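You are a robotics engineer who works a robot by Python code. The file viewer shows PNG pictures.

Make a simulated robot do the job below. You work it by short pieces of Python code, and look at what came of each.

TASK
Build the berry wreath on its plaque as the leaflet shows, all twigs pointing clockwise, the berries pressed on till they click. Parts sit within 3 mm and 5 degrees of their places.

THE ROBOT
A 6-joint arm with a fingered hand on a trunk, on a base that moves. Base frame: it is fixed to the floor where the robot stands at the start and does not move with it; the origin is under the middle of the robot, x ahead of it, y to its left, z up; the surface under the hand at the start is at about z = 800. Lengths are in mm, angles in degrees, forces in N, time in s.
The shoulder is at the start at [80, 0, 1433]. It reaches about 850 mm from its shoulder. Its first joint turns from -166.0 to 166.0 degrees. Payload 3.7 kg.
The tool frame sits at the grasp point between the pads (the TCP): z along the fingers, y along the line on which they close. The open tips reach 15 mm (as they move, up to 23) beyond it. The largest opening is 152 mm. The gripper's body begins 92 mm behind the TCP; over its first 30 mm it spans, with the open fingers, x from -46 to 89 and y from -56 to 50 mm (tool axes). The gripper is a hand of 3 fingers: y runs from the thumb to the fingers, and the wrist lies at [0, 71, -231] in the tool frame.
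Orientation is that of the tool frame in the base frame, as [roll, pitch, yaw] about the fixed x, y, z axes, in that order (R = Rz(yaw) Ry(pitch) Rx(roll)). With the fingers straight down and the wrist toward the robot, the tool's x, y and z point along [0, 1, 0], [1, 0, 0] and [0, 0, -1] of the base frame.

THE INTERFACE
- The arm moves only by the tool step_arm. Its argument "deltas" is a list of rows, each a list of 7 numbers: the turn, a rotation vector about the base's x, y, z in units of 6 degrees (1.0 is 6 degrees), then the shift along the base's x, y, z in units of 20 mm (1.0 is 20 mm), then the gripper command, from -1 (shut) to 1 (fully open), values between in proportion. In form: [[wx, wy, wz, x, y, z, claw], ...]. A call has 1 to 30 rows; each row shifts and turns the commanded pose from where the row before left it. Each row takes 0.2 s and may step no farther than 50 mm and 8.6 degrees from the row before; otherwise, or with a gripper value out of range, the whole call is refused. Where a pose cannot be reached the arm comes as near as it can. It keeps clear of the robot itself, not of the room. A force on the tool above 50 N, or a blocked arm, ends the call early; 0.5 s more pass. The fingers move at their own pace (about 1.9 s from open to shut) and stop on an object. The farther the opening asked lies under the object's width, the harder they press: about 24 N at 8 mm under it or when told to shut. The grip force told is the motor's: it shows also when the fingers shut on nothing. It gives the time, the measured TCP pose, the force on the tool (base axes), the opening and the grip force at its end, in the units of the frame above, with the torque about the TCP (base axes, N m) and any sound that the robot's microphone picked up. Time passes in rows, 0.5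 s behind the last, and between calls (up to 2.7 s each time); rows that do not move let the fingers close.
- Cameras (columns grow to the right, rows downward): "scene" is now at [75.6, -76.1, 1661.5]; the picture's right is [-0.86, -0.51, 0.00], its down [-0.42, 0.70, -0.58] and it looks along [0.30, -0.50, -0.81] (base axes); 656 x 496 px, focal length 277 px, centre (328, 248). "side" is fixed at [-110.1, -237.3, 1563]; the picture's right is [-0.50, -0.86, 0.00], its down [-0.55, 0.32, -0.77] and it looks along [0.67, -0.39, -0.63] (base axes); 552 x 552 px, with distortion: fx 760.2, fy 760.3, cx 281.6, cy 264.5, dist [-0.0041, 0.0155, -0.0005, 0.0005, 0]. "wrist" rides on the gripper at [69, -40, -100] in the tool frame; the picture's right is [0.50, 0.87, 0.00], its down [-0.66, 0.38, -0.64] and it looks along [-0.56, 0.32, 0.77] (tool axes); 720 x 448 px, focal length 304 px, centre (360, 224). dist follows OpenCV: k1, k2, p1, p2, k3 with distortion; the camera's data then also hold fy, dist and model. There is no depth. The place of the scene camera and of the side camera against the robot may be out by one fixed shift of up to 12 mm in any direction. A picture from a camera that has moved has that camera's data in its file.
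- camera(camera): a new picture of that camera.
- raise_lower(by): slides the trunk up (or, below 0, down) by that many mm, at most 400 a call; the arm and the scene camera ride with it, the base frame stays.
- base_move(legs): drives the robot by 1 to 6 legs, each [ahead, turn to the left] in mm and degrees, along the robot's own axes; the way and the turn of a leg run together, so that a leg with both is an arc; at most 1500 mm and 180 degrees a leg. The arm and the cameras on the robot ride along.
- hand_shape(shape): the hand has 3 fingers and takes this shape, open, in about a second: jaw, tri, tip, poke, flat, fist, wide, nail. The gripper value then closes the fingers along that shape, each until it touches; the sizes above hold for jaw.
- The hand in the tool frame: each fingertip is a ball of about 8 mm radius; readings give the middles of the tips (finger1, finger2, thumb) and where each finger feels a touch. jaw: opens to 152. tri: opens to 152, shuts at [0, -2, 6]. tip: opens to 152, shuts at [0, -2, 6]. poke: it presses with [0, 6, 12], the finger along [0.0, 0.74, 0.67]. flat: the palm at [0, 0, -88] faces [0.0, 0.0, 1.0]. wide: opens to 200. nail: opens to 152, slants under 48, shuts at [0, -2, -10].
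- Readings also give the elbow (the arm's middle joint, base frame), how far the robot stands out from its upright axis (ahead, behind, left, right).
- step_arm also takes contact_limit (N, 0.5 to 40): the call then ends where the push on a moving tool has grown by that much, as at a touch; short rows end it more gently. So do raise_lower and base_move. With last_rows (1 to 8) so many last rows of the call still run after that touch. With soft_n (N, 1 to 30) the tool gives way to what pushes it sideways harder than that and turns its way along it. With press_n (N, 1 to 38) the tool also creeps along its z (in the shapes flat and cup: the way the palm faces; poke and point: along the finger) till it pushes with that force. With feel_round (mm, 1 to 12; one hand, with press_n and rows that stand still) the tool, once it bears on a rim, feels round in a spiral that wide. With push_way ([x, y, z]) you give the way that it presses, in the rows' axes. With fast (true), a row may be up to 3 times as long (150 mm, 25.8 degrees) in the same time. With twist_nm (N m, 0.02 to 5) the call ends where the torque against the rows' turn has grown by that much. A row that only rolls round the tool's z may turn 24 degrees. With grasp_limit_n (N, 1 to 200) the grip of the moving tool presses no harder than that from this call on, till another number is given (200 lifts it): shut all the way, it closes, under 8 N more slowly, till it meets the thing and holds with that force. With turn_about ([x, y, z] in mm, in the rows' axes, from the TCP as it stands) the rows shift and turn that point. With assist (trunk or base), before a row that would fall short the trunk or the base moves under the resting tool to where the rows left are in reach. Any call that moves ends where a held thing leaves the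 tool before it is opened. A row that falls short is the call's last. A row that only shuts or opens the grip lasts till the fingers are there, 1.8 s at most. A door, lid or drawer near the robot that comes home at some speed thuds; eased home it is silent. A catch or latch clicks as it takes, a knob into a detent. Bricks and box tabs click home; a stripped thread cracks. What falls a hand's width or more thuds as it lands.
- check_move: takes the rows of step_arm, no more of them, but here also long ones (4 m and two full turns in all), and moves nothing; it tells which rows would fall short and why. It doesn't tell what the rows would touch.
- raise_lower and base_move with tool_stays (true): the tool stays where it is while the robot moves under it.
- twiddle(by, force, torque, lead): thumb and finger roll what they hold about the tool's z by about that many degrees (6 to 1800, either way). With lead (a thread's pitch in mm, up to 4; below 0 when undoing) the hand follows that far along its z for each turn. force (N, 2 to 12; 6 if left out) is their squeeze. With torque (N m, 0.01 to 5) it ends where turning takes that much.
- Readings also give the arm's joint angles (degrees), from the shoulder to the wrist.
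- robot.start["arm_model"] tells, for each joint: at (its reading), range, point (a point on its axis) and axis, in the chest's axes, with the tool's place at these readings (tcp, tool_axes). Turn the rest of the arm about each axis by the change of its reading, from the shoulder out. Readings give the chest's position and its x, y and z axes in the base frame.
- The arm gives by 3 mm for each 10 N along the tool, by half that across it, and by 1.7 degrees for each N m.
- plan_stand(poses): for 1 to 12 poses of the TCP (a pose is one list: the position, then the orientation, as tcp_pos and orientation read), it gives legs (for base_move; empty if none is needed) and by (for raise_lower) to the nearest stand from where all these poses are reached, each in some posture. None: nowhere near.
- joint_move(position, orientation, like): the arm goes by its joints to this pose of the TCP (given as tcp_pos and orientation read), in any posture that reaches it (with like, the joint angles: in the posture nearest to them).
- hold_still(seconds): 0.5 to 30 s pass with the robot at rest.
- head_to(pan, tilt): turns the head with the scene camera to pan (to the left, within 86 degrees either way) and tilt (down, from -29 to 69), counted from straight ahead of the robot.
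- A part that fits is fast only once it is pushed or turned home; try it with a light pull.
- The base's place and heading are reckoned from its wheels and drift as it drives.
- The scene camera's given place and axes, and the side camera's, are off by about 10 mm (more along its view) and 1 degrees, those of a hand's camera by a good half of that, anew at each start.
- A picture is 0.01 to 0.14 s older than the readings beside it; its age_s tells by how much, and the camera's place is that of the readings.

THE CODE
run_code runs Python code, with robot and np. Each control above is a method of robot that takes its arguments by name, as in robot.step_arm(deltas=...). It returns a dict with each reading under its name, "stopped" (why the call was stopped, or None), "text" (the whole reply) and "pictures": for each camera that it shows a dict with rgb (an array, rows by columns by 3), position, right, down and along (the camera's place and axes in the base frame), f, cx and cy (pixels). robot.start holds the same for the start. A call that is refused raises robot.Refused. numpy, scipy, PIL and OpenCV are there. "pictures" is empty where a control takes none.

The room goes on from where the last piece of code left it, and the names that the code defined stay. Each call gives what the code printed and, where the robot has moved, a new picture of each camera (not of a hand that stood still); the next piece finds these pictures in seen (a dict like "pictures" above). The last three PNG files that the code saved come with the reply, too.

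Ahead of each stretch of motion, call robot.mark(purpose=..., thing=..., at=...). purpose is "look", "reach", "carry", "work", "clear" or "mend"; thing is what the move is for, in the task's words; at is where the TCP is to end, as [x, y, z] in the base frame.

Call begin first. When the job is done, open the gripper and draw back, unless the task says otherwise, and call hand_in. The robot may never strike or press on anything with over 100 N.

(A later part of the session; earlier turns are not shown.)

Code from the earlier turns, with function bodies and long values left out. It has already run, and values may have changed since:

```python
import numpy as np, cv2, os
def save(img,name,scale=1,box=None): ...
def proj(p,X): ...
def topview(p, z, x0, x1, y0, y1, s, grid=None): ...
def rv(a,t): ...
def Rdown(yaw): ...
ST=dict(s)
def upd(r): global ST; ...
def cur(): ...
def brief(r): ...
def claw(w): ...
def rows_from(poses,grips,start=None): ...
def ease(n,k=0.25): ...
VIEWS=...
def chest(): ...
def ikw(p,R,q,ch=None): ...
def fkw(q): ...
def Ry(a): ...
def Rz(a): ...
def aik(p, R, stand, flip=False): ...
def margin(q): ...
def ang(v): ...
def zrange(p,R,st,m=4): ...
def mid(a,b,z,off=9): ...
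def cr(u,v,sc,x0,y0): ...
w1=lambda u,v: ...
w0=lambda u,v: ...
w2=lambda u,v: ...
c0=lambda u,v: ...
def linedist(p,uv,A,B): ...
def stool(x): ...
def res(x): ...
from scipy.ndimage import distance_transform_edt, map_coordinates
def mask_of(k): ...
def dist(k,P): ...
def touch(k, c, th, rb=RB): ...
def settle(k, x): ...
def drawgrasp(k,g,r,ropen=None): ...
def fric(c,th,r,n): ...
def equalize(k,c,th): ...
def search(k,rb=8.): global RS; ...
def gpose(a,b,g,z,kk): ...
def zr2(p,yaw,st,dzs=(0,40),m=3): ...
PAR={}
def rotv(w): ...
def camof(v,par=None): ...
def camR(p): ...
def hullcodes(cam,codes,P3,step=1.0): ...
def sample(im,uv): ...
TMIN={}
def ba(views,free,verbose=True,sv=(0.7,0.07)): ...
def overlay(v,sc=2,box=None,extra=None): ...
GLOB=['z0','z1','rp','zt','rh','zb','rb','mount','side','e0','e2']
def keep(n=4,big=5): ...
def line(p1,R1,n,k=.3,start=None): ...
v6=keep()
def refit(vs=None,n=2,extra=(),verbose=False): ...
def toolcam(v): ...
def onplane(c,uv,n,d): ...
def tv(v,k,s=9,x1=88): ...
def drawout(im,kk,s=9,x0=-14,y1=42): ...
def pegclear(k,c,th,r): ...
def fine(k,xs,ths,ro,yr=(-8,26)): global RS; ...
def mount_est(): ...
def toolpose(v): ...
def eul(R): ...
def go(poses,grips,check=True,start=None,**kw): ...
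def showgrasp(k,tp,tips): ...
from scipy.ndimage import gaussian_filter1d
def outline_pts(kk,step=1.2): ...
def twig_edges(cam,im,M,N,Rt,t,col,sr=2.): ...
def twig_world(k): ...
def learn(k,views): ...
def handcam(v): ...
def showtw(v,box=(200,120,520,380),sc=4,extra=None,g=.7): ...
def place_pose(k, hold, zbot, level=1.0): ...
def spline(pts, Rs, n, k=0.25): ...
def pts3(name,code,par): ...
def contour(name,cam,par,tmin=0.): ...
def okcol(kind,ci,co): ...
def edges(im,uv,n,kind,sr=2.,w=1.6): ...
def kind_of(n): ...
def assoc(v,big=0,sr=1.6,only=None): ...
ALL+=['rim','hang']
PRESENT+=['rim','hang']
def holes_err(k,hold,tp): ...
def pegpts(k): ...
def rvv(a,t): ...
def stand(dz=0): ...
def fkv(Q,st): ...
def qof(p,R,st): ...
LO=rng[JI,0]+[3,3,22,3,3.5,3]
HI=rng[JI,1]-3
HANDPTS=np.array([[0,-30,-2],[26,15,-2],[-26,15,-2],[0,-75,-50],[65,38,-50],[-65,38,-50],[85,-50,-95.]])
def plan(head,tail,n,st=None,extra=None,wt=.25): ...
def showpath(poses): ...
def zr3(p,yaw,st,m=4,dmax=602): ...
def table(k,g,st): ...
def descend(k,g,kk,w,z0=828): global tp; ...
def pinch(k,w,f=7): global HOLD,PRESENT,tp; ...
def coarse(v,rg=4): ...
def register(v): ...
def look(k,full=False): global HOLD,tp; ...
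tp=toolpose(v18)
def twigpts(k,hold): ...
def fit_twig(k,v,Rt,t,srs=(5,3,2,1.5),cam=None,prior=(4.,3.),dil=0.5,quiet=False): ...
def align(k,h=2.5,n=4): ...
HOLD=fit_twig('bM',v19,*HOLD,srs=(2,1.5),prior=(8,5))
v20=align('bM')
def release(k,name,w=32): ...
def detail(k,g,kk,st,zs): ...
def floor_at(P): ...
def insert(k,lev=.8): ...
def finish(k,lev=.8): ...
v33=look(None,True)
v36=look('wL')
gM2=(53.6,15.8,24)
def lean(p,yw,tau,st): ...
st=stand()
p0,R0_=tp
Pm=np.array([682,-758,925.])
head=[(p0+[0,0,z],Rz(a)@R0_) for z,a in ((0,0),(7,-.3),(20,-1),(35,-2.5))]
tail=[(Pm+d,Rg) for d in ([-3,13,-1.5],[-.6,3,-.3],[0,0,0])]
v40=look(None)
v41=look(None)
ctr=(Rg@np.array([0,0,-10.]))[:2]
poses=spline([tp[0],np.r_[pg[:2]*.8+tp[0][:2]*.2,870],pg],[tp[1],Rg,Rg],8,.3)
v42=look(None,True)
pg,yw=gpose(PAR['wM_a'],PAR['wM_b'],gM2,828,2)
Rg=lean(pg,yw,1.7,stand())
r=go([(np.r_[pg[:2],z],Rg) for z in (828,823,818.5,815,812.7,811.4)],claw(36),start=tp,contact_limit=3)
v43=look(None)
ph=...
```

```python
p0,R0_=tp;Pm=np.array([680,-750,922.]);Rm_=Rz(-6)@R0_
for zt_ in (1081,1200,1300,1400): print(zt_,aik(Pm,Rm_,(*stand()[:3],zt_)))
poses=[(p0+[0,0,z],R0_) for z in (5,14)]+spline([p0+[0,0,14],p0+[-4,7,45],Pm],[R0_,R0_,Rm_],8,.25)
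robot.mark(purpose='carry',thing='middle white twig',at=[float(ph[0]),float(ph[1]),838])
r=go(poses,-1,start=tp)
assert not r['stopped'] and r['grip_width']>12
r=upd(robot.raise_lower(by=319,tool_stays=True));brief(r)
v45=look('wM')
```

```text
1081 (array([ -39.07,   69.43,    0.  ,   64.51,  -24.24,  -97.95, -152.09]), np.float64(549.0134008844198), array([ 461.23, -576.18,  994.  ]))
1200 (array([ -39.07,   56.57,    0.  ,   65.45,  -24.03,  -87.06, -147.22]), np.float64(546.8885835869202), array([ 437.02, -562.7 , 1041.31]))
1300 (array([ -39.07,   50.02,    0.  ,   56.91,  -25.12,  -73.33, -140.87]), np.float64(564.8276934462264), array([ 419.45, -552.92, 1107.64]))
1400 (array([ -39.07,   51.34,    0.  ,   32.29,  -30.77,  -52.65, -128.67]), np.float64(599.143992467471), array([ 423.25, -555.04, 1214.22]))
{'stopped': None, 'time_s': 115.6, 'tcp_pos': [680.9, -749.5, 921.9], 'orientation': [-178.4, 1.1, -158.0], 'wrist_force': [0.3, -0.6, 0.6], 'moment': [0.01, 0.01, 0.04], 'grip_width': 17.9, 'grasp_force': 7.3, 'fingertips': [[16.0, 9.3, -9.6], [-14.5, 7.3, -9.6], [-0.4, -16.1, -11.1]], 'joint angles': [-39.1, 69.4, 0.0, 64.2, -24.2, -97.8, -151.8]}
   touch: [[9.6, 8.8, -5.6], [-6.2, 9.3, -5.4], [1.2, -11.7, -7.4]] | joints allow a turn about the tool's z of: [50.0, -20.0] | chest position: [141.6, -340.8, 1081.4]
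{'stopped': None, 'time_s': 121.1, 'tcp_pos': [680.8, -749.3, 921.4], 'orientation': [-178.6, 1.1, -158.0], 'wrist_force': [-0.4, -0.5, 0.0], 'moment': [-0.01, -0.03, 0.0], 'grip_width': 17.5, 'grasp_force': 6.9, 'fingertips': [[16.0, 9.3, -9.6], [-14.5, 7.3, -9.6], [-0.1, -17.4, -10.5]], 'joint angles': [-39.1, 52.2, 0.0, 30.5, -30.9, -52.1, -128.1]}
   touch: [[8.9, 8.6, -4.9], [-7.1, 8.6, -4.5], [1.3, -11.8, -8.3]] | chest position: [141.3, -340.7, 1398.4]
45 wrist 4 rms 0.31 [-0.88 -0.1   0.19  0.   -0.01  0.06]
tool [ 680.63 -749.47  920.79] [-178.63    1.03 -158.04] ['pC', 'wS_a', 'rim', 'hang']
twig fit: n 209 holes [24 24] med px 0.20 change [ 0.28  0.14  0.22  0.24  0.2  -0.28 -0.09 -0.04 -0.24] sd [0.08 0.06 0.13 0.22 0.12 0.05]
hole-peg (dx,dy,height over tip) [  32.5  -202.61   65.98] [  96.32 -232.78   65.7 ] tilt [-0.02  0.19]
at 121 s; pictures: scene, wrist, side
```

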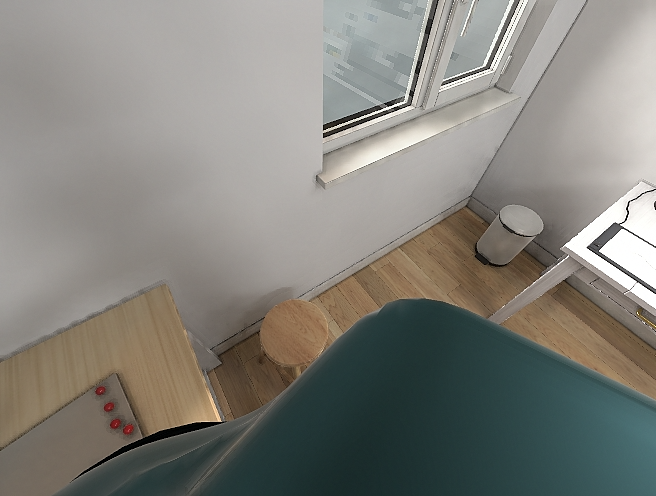

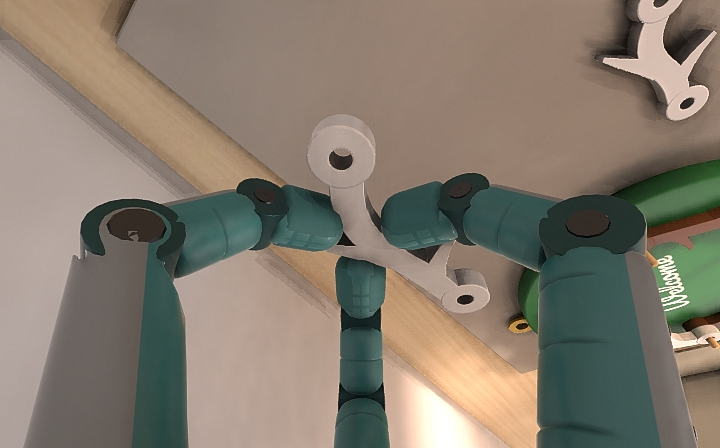

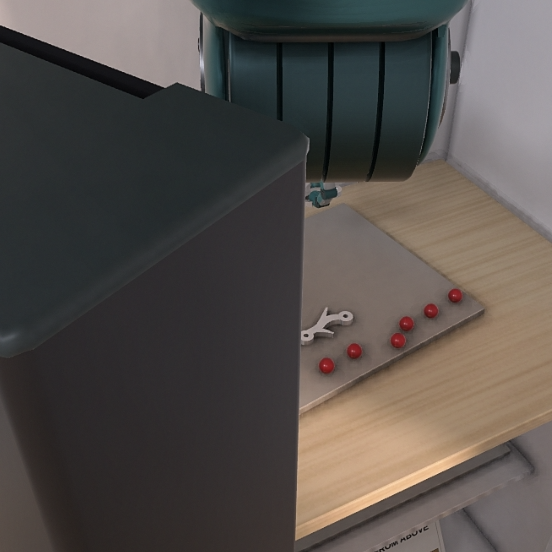

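```python
ph,Rh=place_pose('wM',HOLD,PAR['z1'][0]+13,level=1)
tail=[(ph+d,Rz(a)@Rh) for d,a in (([3,-9,9],2.5),([.6,-2,2.5],.5),([0,0,0],0))]
poses,mr=plan([tp,tp],tail,9,extra=twigpts('wM',HOLD));poses=poses[1:]
r=go(poses,-1,start=tp)
v46=look('wM',True)
save(showtw(v46,box=(100,0,660,420),sc=3,extra=pegpts('wM'),g=1),'a.png')
```

```text
rows 13 max turn 5.8 step 26.4 tilt 2.5 length 231 q min [ -61.2    30.42   31.13  -41.05 -104.13 -128.38] max [-39.07  51.97  63.58 -30.69 -52.5  -75.45] clear 8.0 ymax -477 xmax 725 elbow 1122
{'stopped': None, 'time_s': 124.0, 'tcp_pos': [601.9, -542.9, 868.9], 'orientation': [-178.3, 0.9, 152.8], 'wrist_force': [0.1, 0.2, 0.2], 'moment': [0.0, 0.0, -0.03], 'grip_width': 17.5, 'grasp_force': 7.1, 'fingertips': [[16.0, 9.3, -9.6], [-14.5, 7.3, -9.6], [-0.1, -17.4, -10.5]], 'joint angles': [-61.2, 30.6, 0.0, 61.3, -40.5, -104.1, -75.3]}
   touch: [[9.4, 8.6, -5.3], [-6.5, 9.2, -5.4], [1.2, -11.7, -8.6]] | joints allow a turn about the tool's z of: [40.0, -90.0] | chest position: [141.2, -340.6, 1398.4]
46 wrist 1 rms 0.30 [-0.39 -1.9   0.05 -0.04  0.01 -0.  ]
tool [ 601.63 -541.72  869.13] [-178.07    0.94  152.87] ['rim']
twig fit: n 207 holes [24 24] med px 0.17 change [-0.08  0.2  -0.23 -0.71 -0.24 -0.09 -0.03 -0.17 -0.06] sd [0.09 0.07 0.15 0.23 0.1  0.06]
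hole-peg (dx,dy,height over tip) [-0.3  -0.37 13.46] [-0.39 -0.21 14.34] tilt [-0.6 -0.6]
at 124 s; pictures: scene, wrist, side, a.png
```

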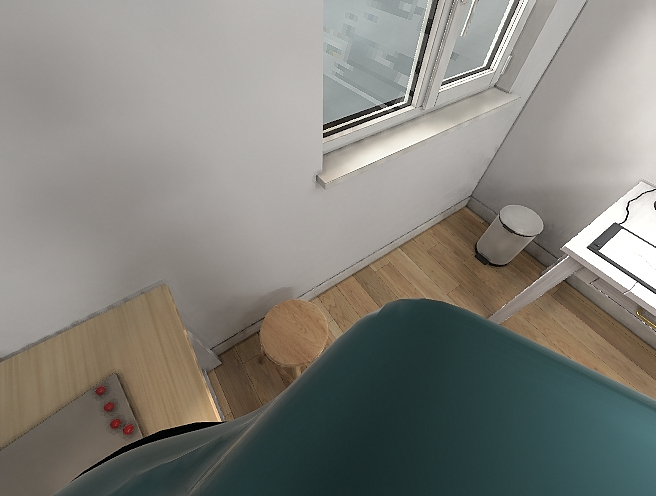

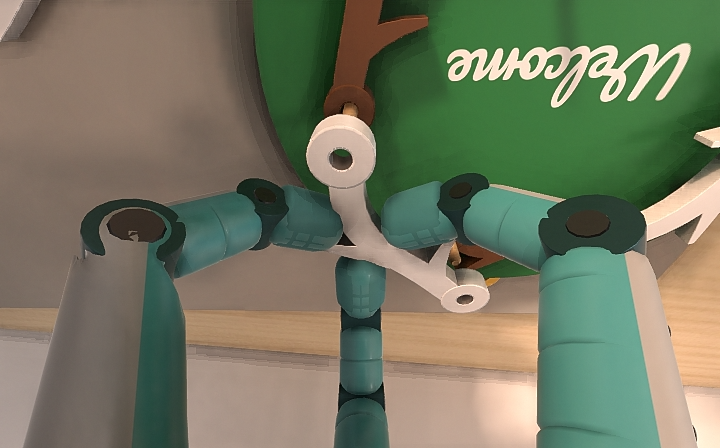

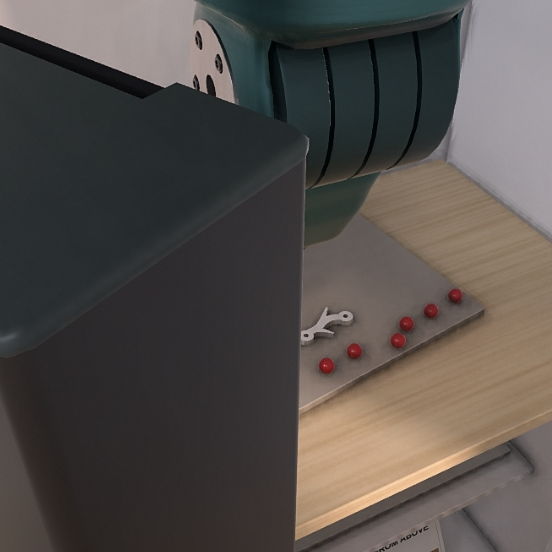

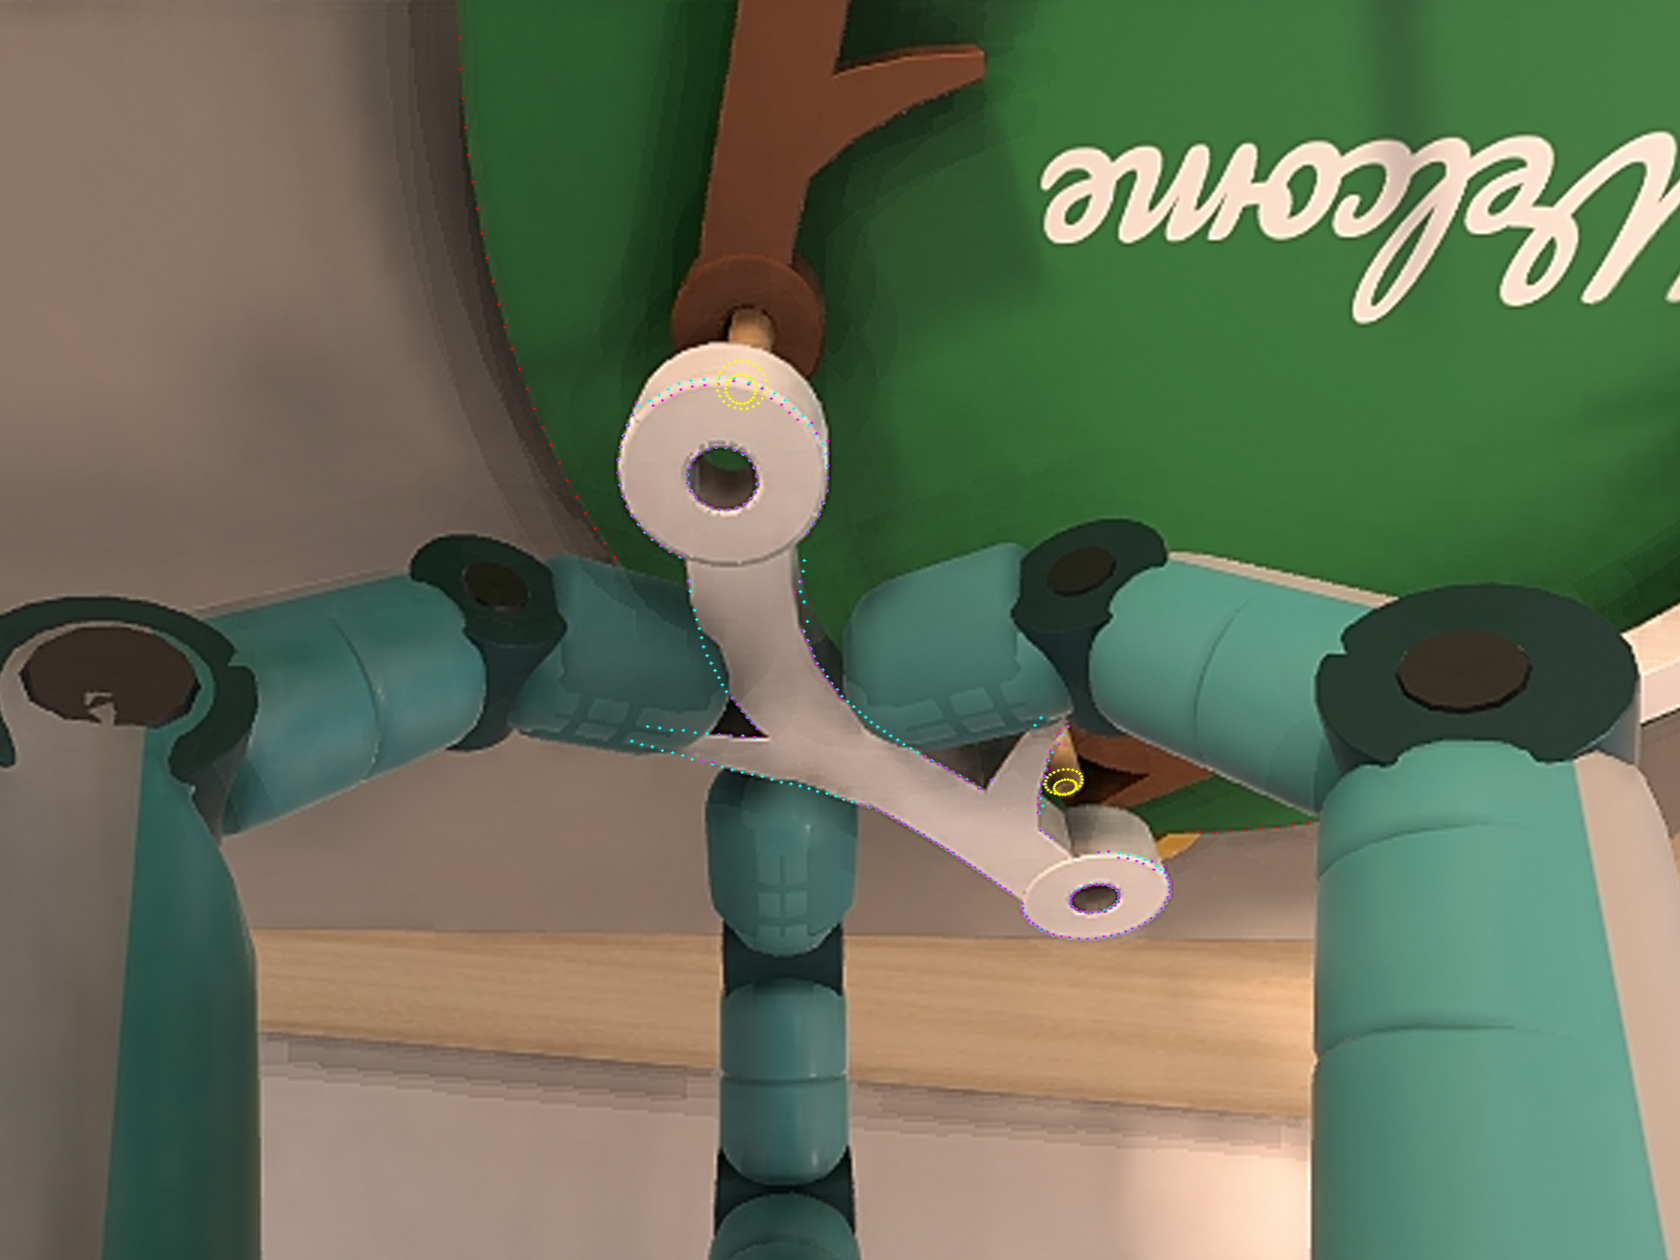

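```python
c20=camof(v20);z0=PAR['z0'][0];X0,X1,Y0,Y1,sc_=530,575,-520,-410,8
tvw=topview(c20,z0,X0,X1,Y0,Y1,sc_);f=cv2.GaussianBlur(tvw[...,0].astype(np.float32),(0,0),1.5)
msk=(f>(np.percentile(f,30)+np.percentile(f,97))/2).astype(np.uint8);TXT=[]
for c in cv2.findContours(msk,cv2.RETR_LIST,cv2.CHAIN_APPROX_NONE)[0]:
    c=c[:,0].astype(float)
    if len(c)<40: continue
    c=gaussian_filter1d(c,3,axis=0,mode='wrap');t_=np.roll(c,-3,0)-np.roll(c,3,0);t_/=np.linalg.norm(t_,axis=1)[:,None];n_=np.c_[t_[:,1],-t_[:,0]]
    sg=np.sign(map_coordinates(f,(c-3*n_).T[::-1],order=1)-map_coordinates(f,(c+3*n_).T[::-1],order=1));n_*=sg[:,None];c=c+.5*n_
    cv_=np.linalg.norm(np.roll(t_,-5,0)-np.roll(t_,5,0),axis=1);inn=map_coordinates(f,(c-7*n_).T[::-1],order=1);out=map_coordinates(f,(c+10*n_).T[::-1],order=1)
    for i in range(0,len(c),16):
        if cv_[i]<.6 and inn[i]>150 and out[i]<90: TXT.append([X1-c[i,1]/sc_,Y1-c[i,0]/sc_,-n_[i,1],-n_[i,0]])
TXT=np.array(TXT);TC=TXT[:,:2].mean(0);TXT[:,:2]-=TC;print(len(TXT),TC)
PAR['txt']=np.r_[TC,0.,z0,0.,0.]
_p2,_c2,_o2=pts3,contour,okcol
def pts3(name,code,par):
    if name!='txt': return _p2(name,code,par)
    c=par['txt'];return np.c_[c[:2]+(code[:,:2]*(1+c[4]/100)+c[5]*code[:,2:4])@Rz(c[2])[:2,:2].T,np.full(len(code),c[3])]
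def contour(name,cam,par,tmin=0.):
    if name!='txt': return _c2(name,cam,par,tmin)
    P3=pts3(name,TXT,par);d=(P3-cam['position'])@cam['along']
    if d.min()<25 or d.mean()>260: return None
    uv=proj(cam,P3);tg=proj(cam,P3+.2*np.c_[-TXT[:,3],TXT[:,2],np.zeros(len(TXT))])-uv;n=np.c_[tg[:,1],-tg[:,0]]/np.linalg.norm(tg,axis=1)[:,None]
    n*=np.sign(((proj(cam,P3+.2*np.c_[TXT[:,2:4],np.zeros(len(TXT))])-uv)*n).sum(1))[:,None]
    k=(uv[:,0]>4)&(uv[:,0]<715)&(uv[:,1]>4)&(uv[:,1]<443)
    return (TXT[k],uv[k],n[k]) if k.sum()>20 else None
def okcol(kind,ci,co):
    if kind!='txt': return _o2(kind,ci,co)
    R,G,B=ci.T;Ro,Go,Bo=co.T;return (R>130)&(R>.92*G)&(B>.7*R)&(Go>1.2*Ro)&(Go>1.25*Bo)
def edges(im,uv,n,kind,sr=2.,w=1.6):
    H,W_=im.shape[:2];ts=np.arange(-sr-w,sr+w+.01,.2);prof=sample(im,uv[:,None]+ts[None,:,None]*n[:,None]);k=int(round(w/.2))
    ci=prof[:,:-2*k];co=prof[:,2*k:];N,M=ci.shape[:2]
    ok=okcol(kind,ci.reshape(-1,3),co.reshape(-1,3)).reshape(N,M)
    f={'hole':lambda:prof.sum(2)/3,'hang':lambda:prof.sum(2)/3,'peg':lambda:prof[...,1]-prof[...,0],'rim':lambda:prof[...,0]-prof[...,1],'txt':lambda:-prof.sum(2)/3,'berry':lambda:prof[...,1]*1.3-prof[...,0]}[kind]()
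    g=(f[:,k+3:M+k+3]-f[:,k-3:M+k-3])*ok;j=g.argmax(1);good=g.max(1)>6;off=np.zeros(N)
    for i in np.nonzero(good)[0]:
        seg=f[i,j[i]+k-6:j[i]+k+7];gr=np.clip(np.diff(seg),0,None)**2;tt=ts[j[i]+k-6:j[i]+k+6]+.1;off[i]=(gr*tt).sum()/gr.sum()
    x=uv+off[:,None]*n;good&=(x[:,0]>2)&(x[:,0]<W_-3)&(x[:,1]>2)&(x[:,1]<H-3)
    return x,good
def kind_of(n): return n if n in('rim','hang','txt') else 'peg' if n[0]=='p' else 'hole' if '_' in n else 'berry'
def assoc(v,big=0,sr=1.6,only=None):
    cam=camof(v)
    if 'imf' not in v: v['imf']=v['pic']['rgb'].astype(np.float32)
    im=v['imf'];obs=dict(v['obs']) if only else {};H,W_=im.shape[:2];v.setdefault('names',list(PRESENT));v.setdefault('tmin',dict(TMIN))
    for name in only or v['names']:
        obs.pop(name,None)
        c=contour(name,cam,PAR,v['tmin'].get(name,0.))
        if c is None: continue
        code,uv,n=c;m=uv.mean(0)
        if not(-10<m[0]<W_+10 and -10<m[1]<H+10): continue
        kind=kind_of(name);x,good=edges(im,uv,n,kind,sr)
        if name[0]=='p' and v['tmin'].get(name,0)>0: good&=code[:,2]>v['tmin'][name]+.02
        if (good.sum()>={'peg':8,'rim':8,'txt':25}.get(kind,999)) or good.mean()>0.7: obs[name]=(code[good],x[good],n[good])
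    v['obs']=obs
ALL.append('txt');PRESENT.append('txt')
for v in VIEWS:
    v['names']=list(v['names'])+['txt']
    if v['kind']=='wrist': assoc(v,only=['txt'])
print([v['id'] for v in VIEWS if 'txt' in v['obs']])
SD=refit(n=1)
for v in VIEWS:
    if v['kind']=='wrist' and v['id']>=12: assoc(v)
SD=refit(n=1)
for k in GLOB+['p'+g for g in 'ABCDEF']+['rim','txt']: print(k,PAR[k],SD[k])
print([round(np.linalg.norm(PAR['p'+a]-PAR['p'+b]),2) for a,b in zip('ABCDEF','BCDEFA')],[round(np.linalg.norm(PAR['p'+a]-PAR['rim'][:2]),2) for a in 'ABCDEF'])
ba([v46],['v46'],True,sv=(1.,.08));tp=toolpose(v46);HOLD=fit_twig('wM',v46,*HOLD,srs=(2,1.5));holes_err('wM',HOLD,tp)
save(overlay(v46,3,(200,0,720,330)),'a.png')
```

```text
185 [ 548.05 -460.58]
[6, 12, 13, 14, 15, 19, 20, 21, 22, 28, 29, 30, 31, 37, 38, 39, 46]
z0 [829.87] [0.07]
z1 [857.33] [0.07]
rp [3.05] [0.01]
rh [3.54] [0.01]
zb [819.69] [0.04]
rb [10.] [0.01]
mount [ 0.22 -3.37  3.9   0.24 -0.1   0.38] [0.14 0.13 0.16 0.02 0.03 0.03]
side [-7.38  9.73  4.01  0.3   0.46 -0.09] [1.04 0.74 0.75 0.03 0.06 0.04]
e0 [-2.51  0.5  -0.37] [0.55 0.51 0.05]
e2 [ 1.82  2.42 -0.11] [0.86 0.79 0.09]
pA [ 626.04 -424.71] [0.21 0.2 ]
pB [ 631.01 -493.59] [0.18 0.18]
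pC [ 566.02 -548.42] [0.16 0.15]
pD [ 476.16 -504.8 ] [0.18 0.18]
pE [ 471.23 -435.91] [0.21 0.21]
pF [ 536.06 -381.08] [0.23 0.22]
rim [ 551.26 -464.81  121.6   811.86] [0.19 0.18 0.08 0.06]
txt [ 547.99 -460.29    0.06  830.22   -0.3     0.01] [0.19 0.18 0.06 0.07 0.09 0.01]
[np.float64(69.06), np.float64(85.02), np.float64(99.89), np.float64(69.07), np.float64(84.91), np.float64(100.0)] [np.float64(84.85), np.float64(84.78), np.float64(84.9), np.float64(85.09), np.float64(85.09), np.float64(85.1)]
46 wrist 2 rms 0.17 [-0.47 -1.87 -0.2  -0.   -0.05 -0.01]
twig fit: n 207 holes [24 24] med px 0.16 change [ 0.01  0.01 -0.02  0.01  0.01 -0.   -0.03 -0.17 -0.07] sd [0.09 0.07 0.15 0.23 0.11 0.06]
hole-peg (dx,dy,height over tip) [-0.35 -0.56 13.28] [-0.46 -0.4  14.04] tilt [-0.59 -0.51]
at 124 s; pictures: a.png
```

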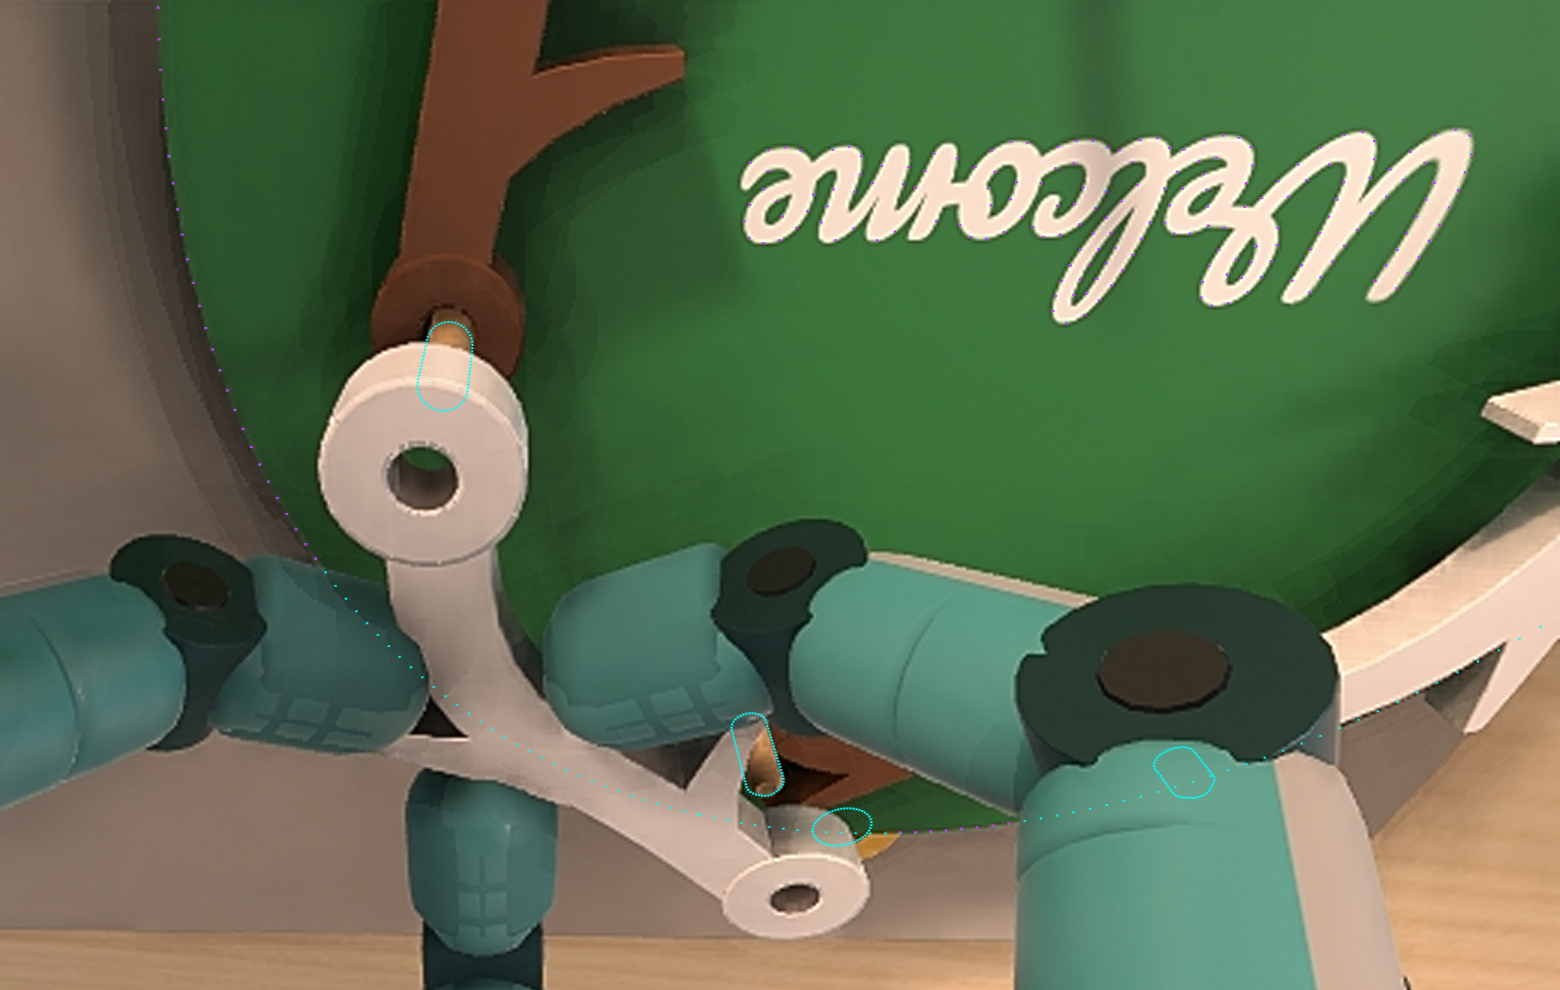

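```python
v47=insert('wM',lev=.3)
showtw(v47,extra=pegpts('wM'))
```

```text
{'stopped': None, 'time_s': 126.5, 'tcp_pos': [602.5, -540.4, 837.8], 'orientation': [-178.1, 1.0, 152.9], 'wrist_force': [-0.6, -0.5, 0.2], 'moment': [0.0, 0.01, 0.01], 'grip_width': 17.5, 'grasp_force': 6.5, 'fingertips': [[16.0, 9.3, -9.6], [-14.5, 7.3, -9.6], [-0.1, -17.4, -10.5]], 'joint angles': [-61.3, 32.1, 0.0, 51.7, -39.4, -97.9, -70.0]}
   touch: [[8.9, 9.2, -5.4], [-6.9, 9.2, -4.9], [0.8, -12.2, -7.9]] | joints allow a turn about the tool's z of: [40.0, -90.0] | chest position: [141.1, -340.7, 1398.4]
47 wrist 2 rms 0.20 [-0.18  0.73 -0.87 -0.01 -0.05 -0.02]
tool [ 602.7  -541.24  837.46] [-178.22    0.95  152.93] ['rim', 'txt']
twig fit: n 182 holes [17 16] med px 0.18 change [ 0.04  0.03 -0.08  0.49  0.24  0.02 -0.27 -0.19  0.14] sd [0.08 0.06 0.13 0.22 0.12 0.06]
hole-peg (dx,dy,height over tip) [  0.75   0.07 -18.07] [  0.73   0.12 -17.75] tilt [-0.15 -0.21]
at 127 s; pictures: scene, wrist, side
```

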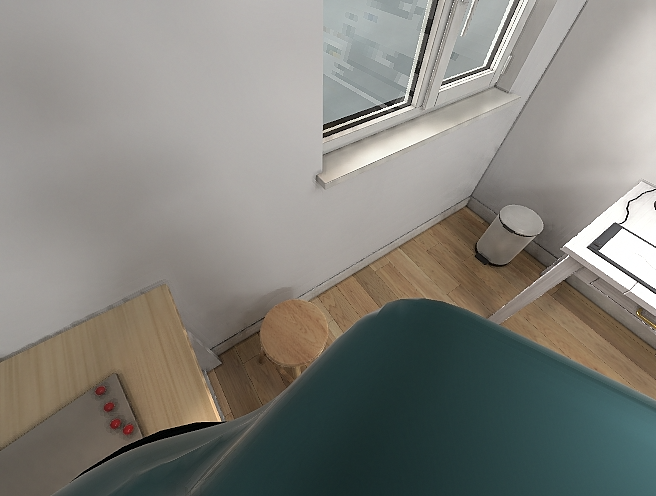

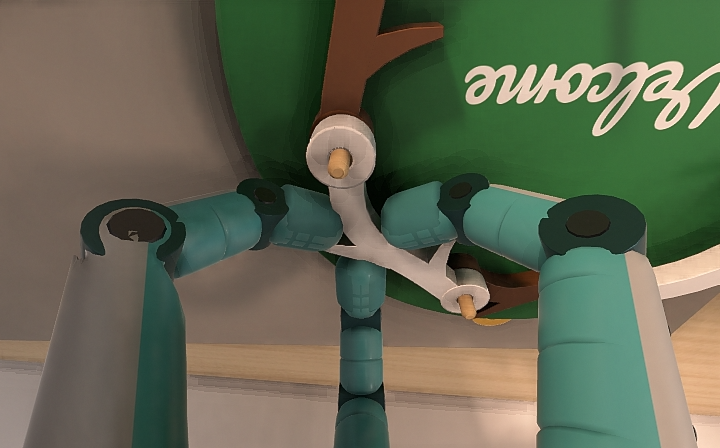

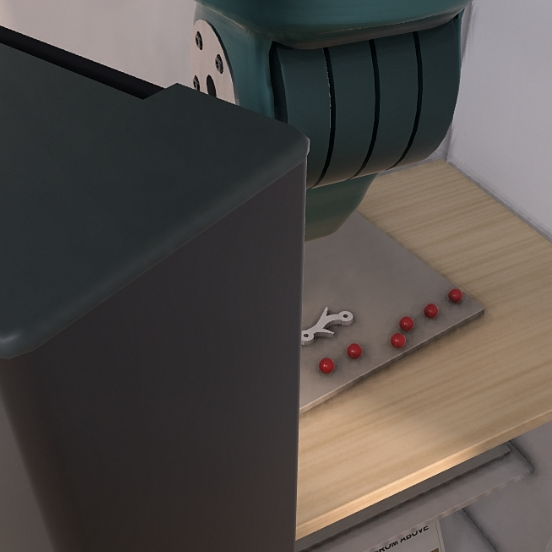

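```python
v48=release('wM','middle white twig',34)
print(LO,HI,HANDPTS)
```

```text
{'stopped': None, 'time_s': 128.3, 'tcp_pos': [602.6, -540.4, 838.6], 'orientation': [-178.1, 0.9, 152.9], 'wrist_force': [-0.9, -1.0, 0.2], 'moment': [-0.01, -0.02, 0.0], 'grip_width': 32.6, 'grasp_force': 0.1, 'fingertips': [[21.6, 12.8, -10.4], [-21.8, 12.9, -9.9], [0.1, -24.6, -9.6]], 'joint angles': [-61.3, 32.1, 0.0, 51.9, -39.5, -98.1, -70.1]}
   joints allow a turn about the tool's z of: [40.0, -90.0] | chest position: [141.3, -340.7, 1398.4]
48 wrist 2 rms 0.26 [-0.39  0.48  0.24  0.02  0.04  0.  ]
tool [ 602.59 -541.1   838.18] [-178.17    0.97  152.9 ] ['rim', 'txt']
twig fit: n 236 holes [17 16] med px 0.15 change [-0.63  0.3   0.2   0.46  0.07  0.13 -0.4  -0.07  0.13] sd [0.08 0.05 0.12 0.15 0.11 0.05]
[-161.   -63.    24.  -161.  -111.5 -171. ] [161. 121. 144. 161.  52. 171.] [[  0. -30.  -2.]
 [ 26.  15.  -2.]
 [-26.  15.  -2.]
 [  0. -75. -50.]
 [ 65.  38. -50.]
 [-65.  38. -50.]
 [ 85. -50. -95.]]
at 128 s; pictures: scene, wrist, side
```

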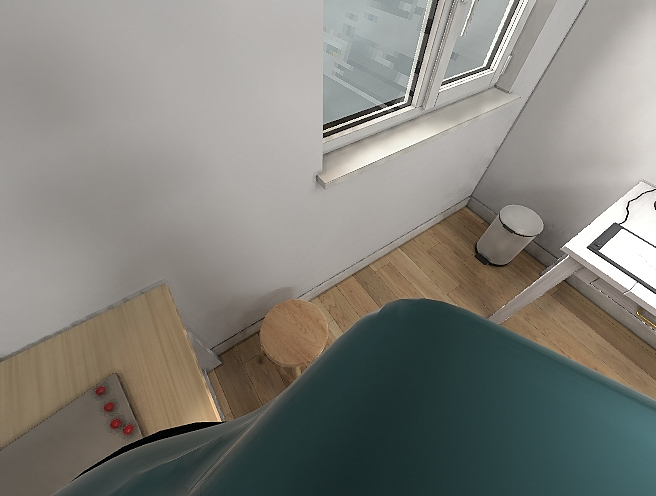

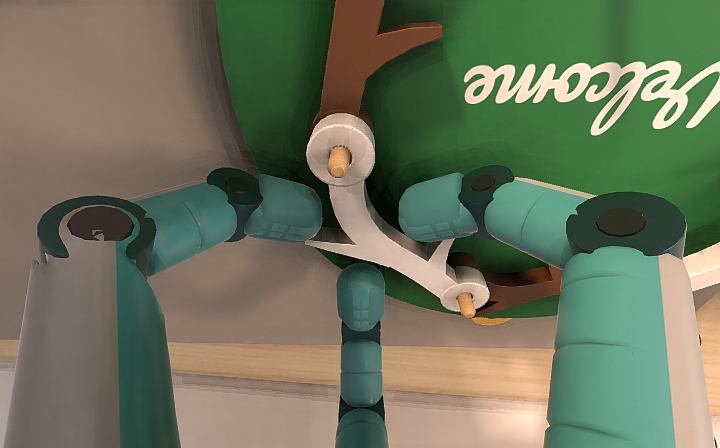

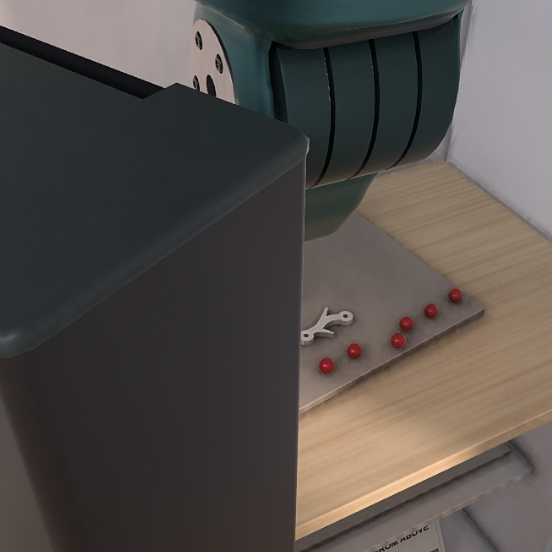

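```python
st=stand();print(st)
g=(53.4,14.2,15)
table('wS',g,st)
detail('wS',g,2,st,(1398,1479))
detail('wS',g,2,st,(1398,1450))
detail('wS',g,1,st,(1398,1479))
detail('wS',g,0,st,(1398,1479))
pg,yw=gpose(PAR['wS_a'],PAR['wS_b'],g,833,2);print(pg,yw)
head=[(tp[0]+[0,0,z],tp[1]) for z in (0,7,20,37)]
tail=[(pg+[0,0,z],Rdown(yw)) for z in (20,7,0)]
poses,mt=plan(head,tail,8);showpath(poses)
print([k for k in PRESENT])
```

```text
(np.float64(141.3), np.float64(-340.7), np.float64(-68.16773656966609), np.float64(1398.4))
wS (53.4, 14.2, 15) 0 pick -41 (1245, 1425, 89) (1275, 1455, 89) place 139 (1465, 1480, -49) None
wS (53.4, 14.2, 15) 1 pick 79 None None place -101 None None
wS (53.4, 14.2, 15) 2 pick -161 (1235, 1480, -137) (1225, 1480, -140) place 19 (1455, 1480, 55) None
   wS pick -161 1398 d 537 [ -36.17   18.37    0.     69.53  -28.35  -58.08 -132.43]
   wS pick+23 -161 1398 d 522 [ -36.17   17.82    0.     75.4   -26.95  -62.8  -135.27]
   wS place 19 1479 d 526 [ -49.53    6.68    0.     74.09   31.84 -105.39   54.08]
   wS place+30 19 1479 d 503 [ -49.53    5.41    0.     82.41   33.1  -111.34   58.06]
   wS pick -161 1398 d 537 [ -36.17   18.37    0.     69.53  -28.35  -58.08 -132.43]
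   wS pick+23 -161 1398 d 522 [ -36.17   17.82    0.     75.4   -26.95  -62.8  -135.27]
   wS place 19 1450 d 503 [ -49.53    5.44    0.     82.15   33.05 -111.15   57.93]
   wS place+30 19 1450 d 481 [ -49.53    4.83    0.     89.47   34.71 -116.72   62.02]
   wS pick 79 1398 d 633 None
   wS pick+23 79 1398 d 620 None
   wS place -101 1479 d 466 [ -61.79  -11.82    0.     94.02   -4.34  -42.36 -173.31]
   wS place+30 -101 1479 d 440 [ -61.79  -12.88    0.    101.58   -3.88  -48.85 -173.96]
   wS pick -41 1398 d 582 [-21.78  31.89   0.    46.68  39.99 -84.8   78.4 ]
   wS pick+23 -41 1398 d 568 [-21.78  30.17   0.    54.98  39.79 -89.85  82.62]
   wS place 139 1479 d 530 [ -70.85    7.88    0.     72.52  -29.31 -108.03  -48.66]
   wS place+30 139 1479 d 507 [ -70.85    6.55    0.     80.95  -30.69 -114.19  -52.47]
[ 534.54 -694.1   833.  ] -160.80600999105536
rows 14 max turn 6.9 step 23.8 tilt nan length 235 q min [ -61.39   17.68   52.5   -40.77 -105.4  -137.42] max [-36.17  31.85  81.33 -26.01 -62.74 -70.29] clear -0.4 ymax -476 xmax 678 elbow 1084
    [ 603. -541.  845.] [-178.    1.  153.]
    [ 603. -541.  875.] [-178.    1.  153.]
    [ 592. -567.  887.] [179.  -1. 160.]
    [ 575. -607.  885.] [177.  -1. 172.]
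    [ 556. -650.  877.] [ 177.   -1. -174.]
    [ 539. -685.  864.] [ 179.   -0. -163.]
    [ 535. -694.  840.] [-180.   -0. -161.]
    [ 535. -694.  833.] [-180.   -0. -161.]
['pA', 'pB', 'pC', 'pD', 'pE', 'pF', 'wS_a', 'wS_b', 'b1', 'b2', 'b3', 'b4', 'b5', 'b6', 'rim', 'hang', 'txt']
at 128 s; pictures: none, as the robot has not moved
```

```python
robot.mark(purpose='reach',thing='small white twig',at=[float(pg[0]),float(pg[1]),811])
r=go(poses,claw(34),start=tp)
v49=look(None,full=True)
print(PAR['wS_a'],PAR['wS_b'])
from PIL import Image
im=overlay(v49,2,(0,0,720,448))
print(type(im))
if im is not None: Image.fromarray(im).save('ov.png')
showgrasp('wS',tp,ST['fingertips'])
```

```text
{'stopped': None, 'time_s': 131.5, 'tcp_pos': [533.5, -695.4, 833.6], 'orientation': [179.9, 0.4, -160.7], 'wrist_force': [0.0, 0.0, 0.9], 'moment': [-0.02, 0.02, -0.01], 'grip_width': 32.6, 'grasp_force': 0.0, 'fingertips': [[21.6, 12.8, -10.4], [-21.8, 12.9, -9.9], [0.1, -24.6, -9.6]], 'joint angles': [-35.8, 17.9, 0.0, 75.2, -26.4, -62.5, -135.5]}
   joints allow a turn about the tool's z of: [90.0, -20.0] | chest position: [141.3, -340.7, 1398.4]
49 wrist 6 rms 0.60 [-0.9   0.64  0.96  0.04  0.05  0.  ]
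tool [ 534.05 -694.6   833.27] [ 179.73    0.37 -160.82] ['pC', 'wS_a', 'wS_b', 'b2', 'rim', 'txt']
[ 516.51 -641.97] [ 521.54 -710.97]
<class 'numpy.ndarray'>
tips in twig frame [[47.1, -10.6], [35.7, 31.3], [77.6, 19.9]] clear [4.94 4.77 3.06]
at 131 s; pictures: scene, wrist, side, ov.png
```

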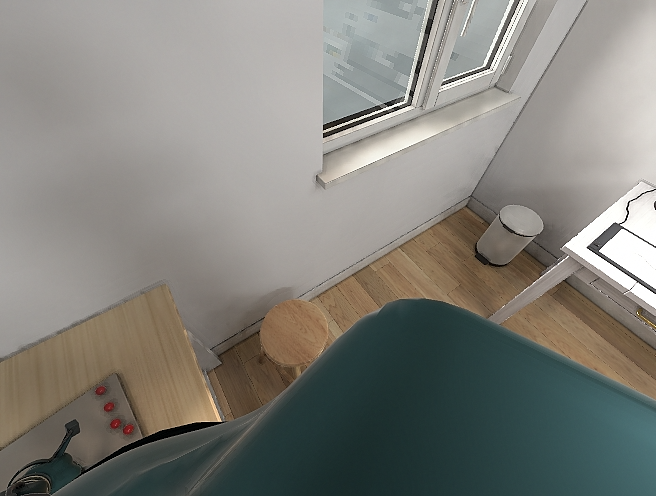

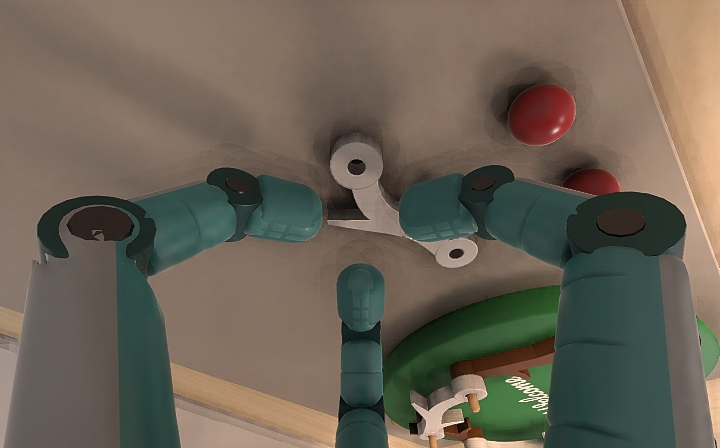

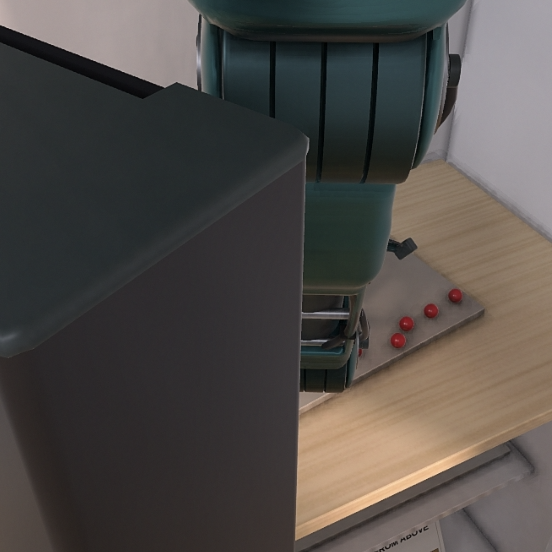

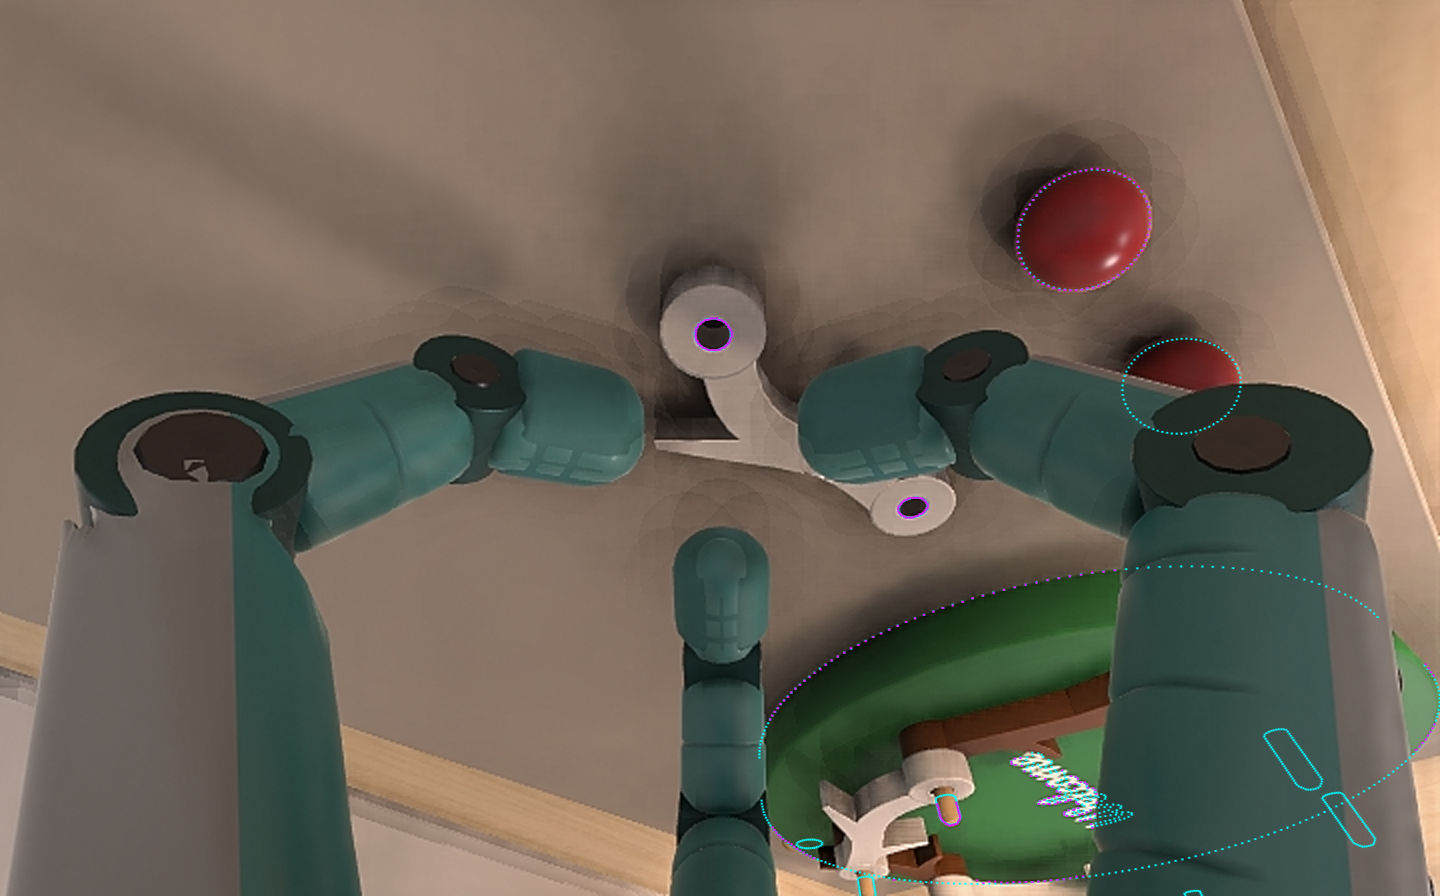

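```python
v50=descend('wS',g,2,34)
print(learn('wS',[v6,v36,v40,v41,v49,v50]))
```

```text
{'stopped': None, 'time_s': 133.0, 'tcp_pos': [533.6, -694.5, 811.2], 'orientation': [-179.9, -0.2, -160.8], 'wrist_force': [0.2, 0.6, 1.3], 'moment': [0.0, -0.01, 0.04], 'grip_width': 32.7, 'grasp_force': 0.1, 'fingertips': [[21.6, 12.8, -10.4], [-21.8, 12.9, -9.9], [0.1, -24.6, -9.6]], 'joint angles': [-36.3, 18.5, 0.0, 69.2, -28.6, -58.0, -132.2]}
   joints allow a turn about the tool's z of: [70.0, -20.0] | chest position: [141.2, -340.7, 1398.4]
50 wrist 5 rms 0.80 [ 0.16  1.64 -0.73  0.03  0.04  0.  ]
tool [ 534.54 -693.65  810.42] [-179.96   -0.1  -160.87] ['wS_a', 'wS_b', 'b2', 'rim', 'txt']
tips in twig frame [[46.1, -9.9], [34.8, 32.0], [76.6, 20.5]] clear [4.32 5.84 3.27]
1.0
at 133 s; pictures: scene, wrist, side
```

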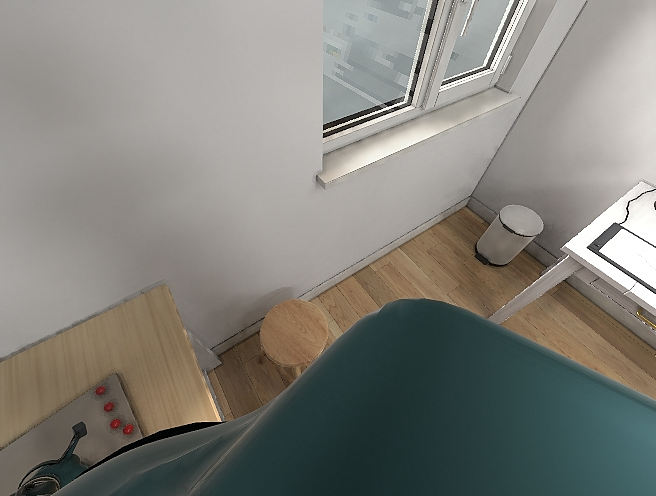

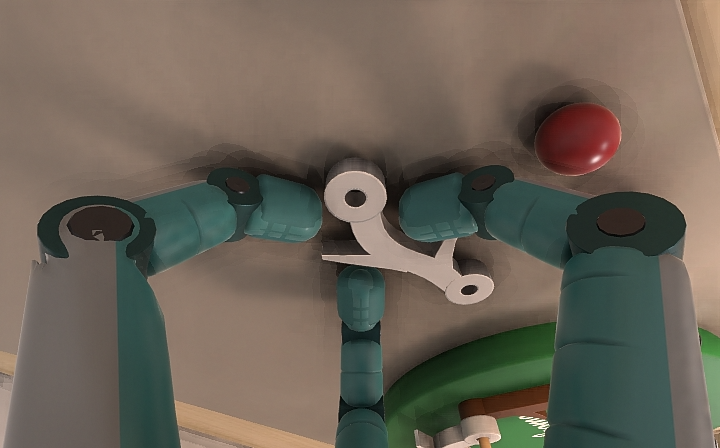

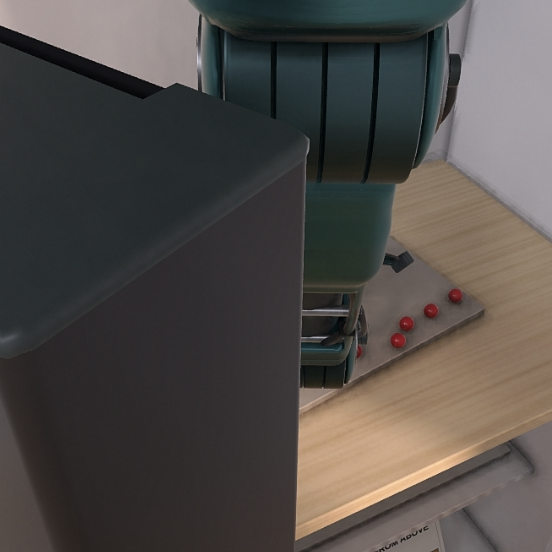

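```python
v51=pinch('wS',34)
print(HOLD)
Image.fromarray(showtw(v51,box=(260,130,540,340))).save('tw.png')
ph,Rh=place_pose('wS',HOLD,PAR['z1'][0]+12);print(ph,eul(Rh))
st2=(*stand()[:3],1479)
for dz in (0,-10,-30):
    print(aik(ph+[0,0,dz],Rh,st2)[:2],aik(ph+[0,0,dz],Rdown(eul(Rh)[2]),st2)[:2])
```

```text
{'stopped': None, 'time_s': 134.5, 'tcp_pos': [534.1, -694.8, 811.0], 'orientation': [-179.8, -0.2, -160.8], 'wrist_force': [0.4, 0.2, 2.1], 'moment': [0.01, 0.01, 0.03], 'grip_width': 17.3, 'grasp_force': 0.0, 'fingertips': [[16.0, 9.3, -10.7], [-16.5, 8.8, -9.6], [0.4, -15.0, -10.1]], 'joint angles': [-36.3, 18.6, 0.0, 68.9, -28.7, -57.8, -132.1]}
   mean force: [0.35, 0.23, 2.71] | touch: [[12.8, 8.2, -6.6], [-12.8, 7.6, -5.0], [2.7, -11.0, -5.3]] | joints allow a turn about the tool's z of: [70.0, -20.0] | chest position: [140.8, -340.3, 1398.4]
51 wrist 2 rms 0.43 [-0.16  1.79 -1.07  0.06 -0.01 -0.05]
tool [ 534.83 -693.85  809.91] [-179.85    0.03 -160.9 ] ['b2', 'rim']
twig fit: n 196 holes [24 24] med px 0.18 change [ 2.35  1.3  -0.5   0.07  0.19 -1.85 -0.05 -0.15 -0.22] sd [0.1  0.07 0.13 0.16 0.11 0.06]
(array([[ 0.29, -0.96,  0.  ],
       [-0.96, -0.29, -0.01],
       [ 0.01,  0.  , -1.  ]]), array([ -1.44,  52.23, -10.83]))
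[ 458.93 -455.5   867.8 ] [-179.69   -0.09   20.87]
(array([ -49.08,    6.19,    0.  ,   81.51,   32.55, -112.56,   56.04]), np.float64(505.20471515619755)) (array([ -49.28,    6.08,    0.  ,   81.73,   32.34, -112.43,   56.23]), np.float64(504.57614467461514))
(array([ -49.08,    6.54,    0.  ,   78.85,   32.06, -110.6 ,   54.71]), np.float64(512.7892729383133)) (array([ -49.28,    6.43,    0.  ,   79.08,   31.85, -110.47,   54.91]), np.float64(512.1625316194188))
(array([ -49.08,    7.48,    0.  ,   73.13,   31.22, -106.54,   52.07]), np.float64(528.19968467399)) (array([ -49.28,    7.37,    0.  ,   73.37,   31.02, -106.41,   52.29]), np.float64(527.5767288604004))
at 135 s; pictures: scene, wrist, side, tw.png
```

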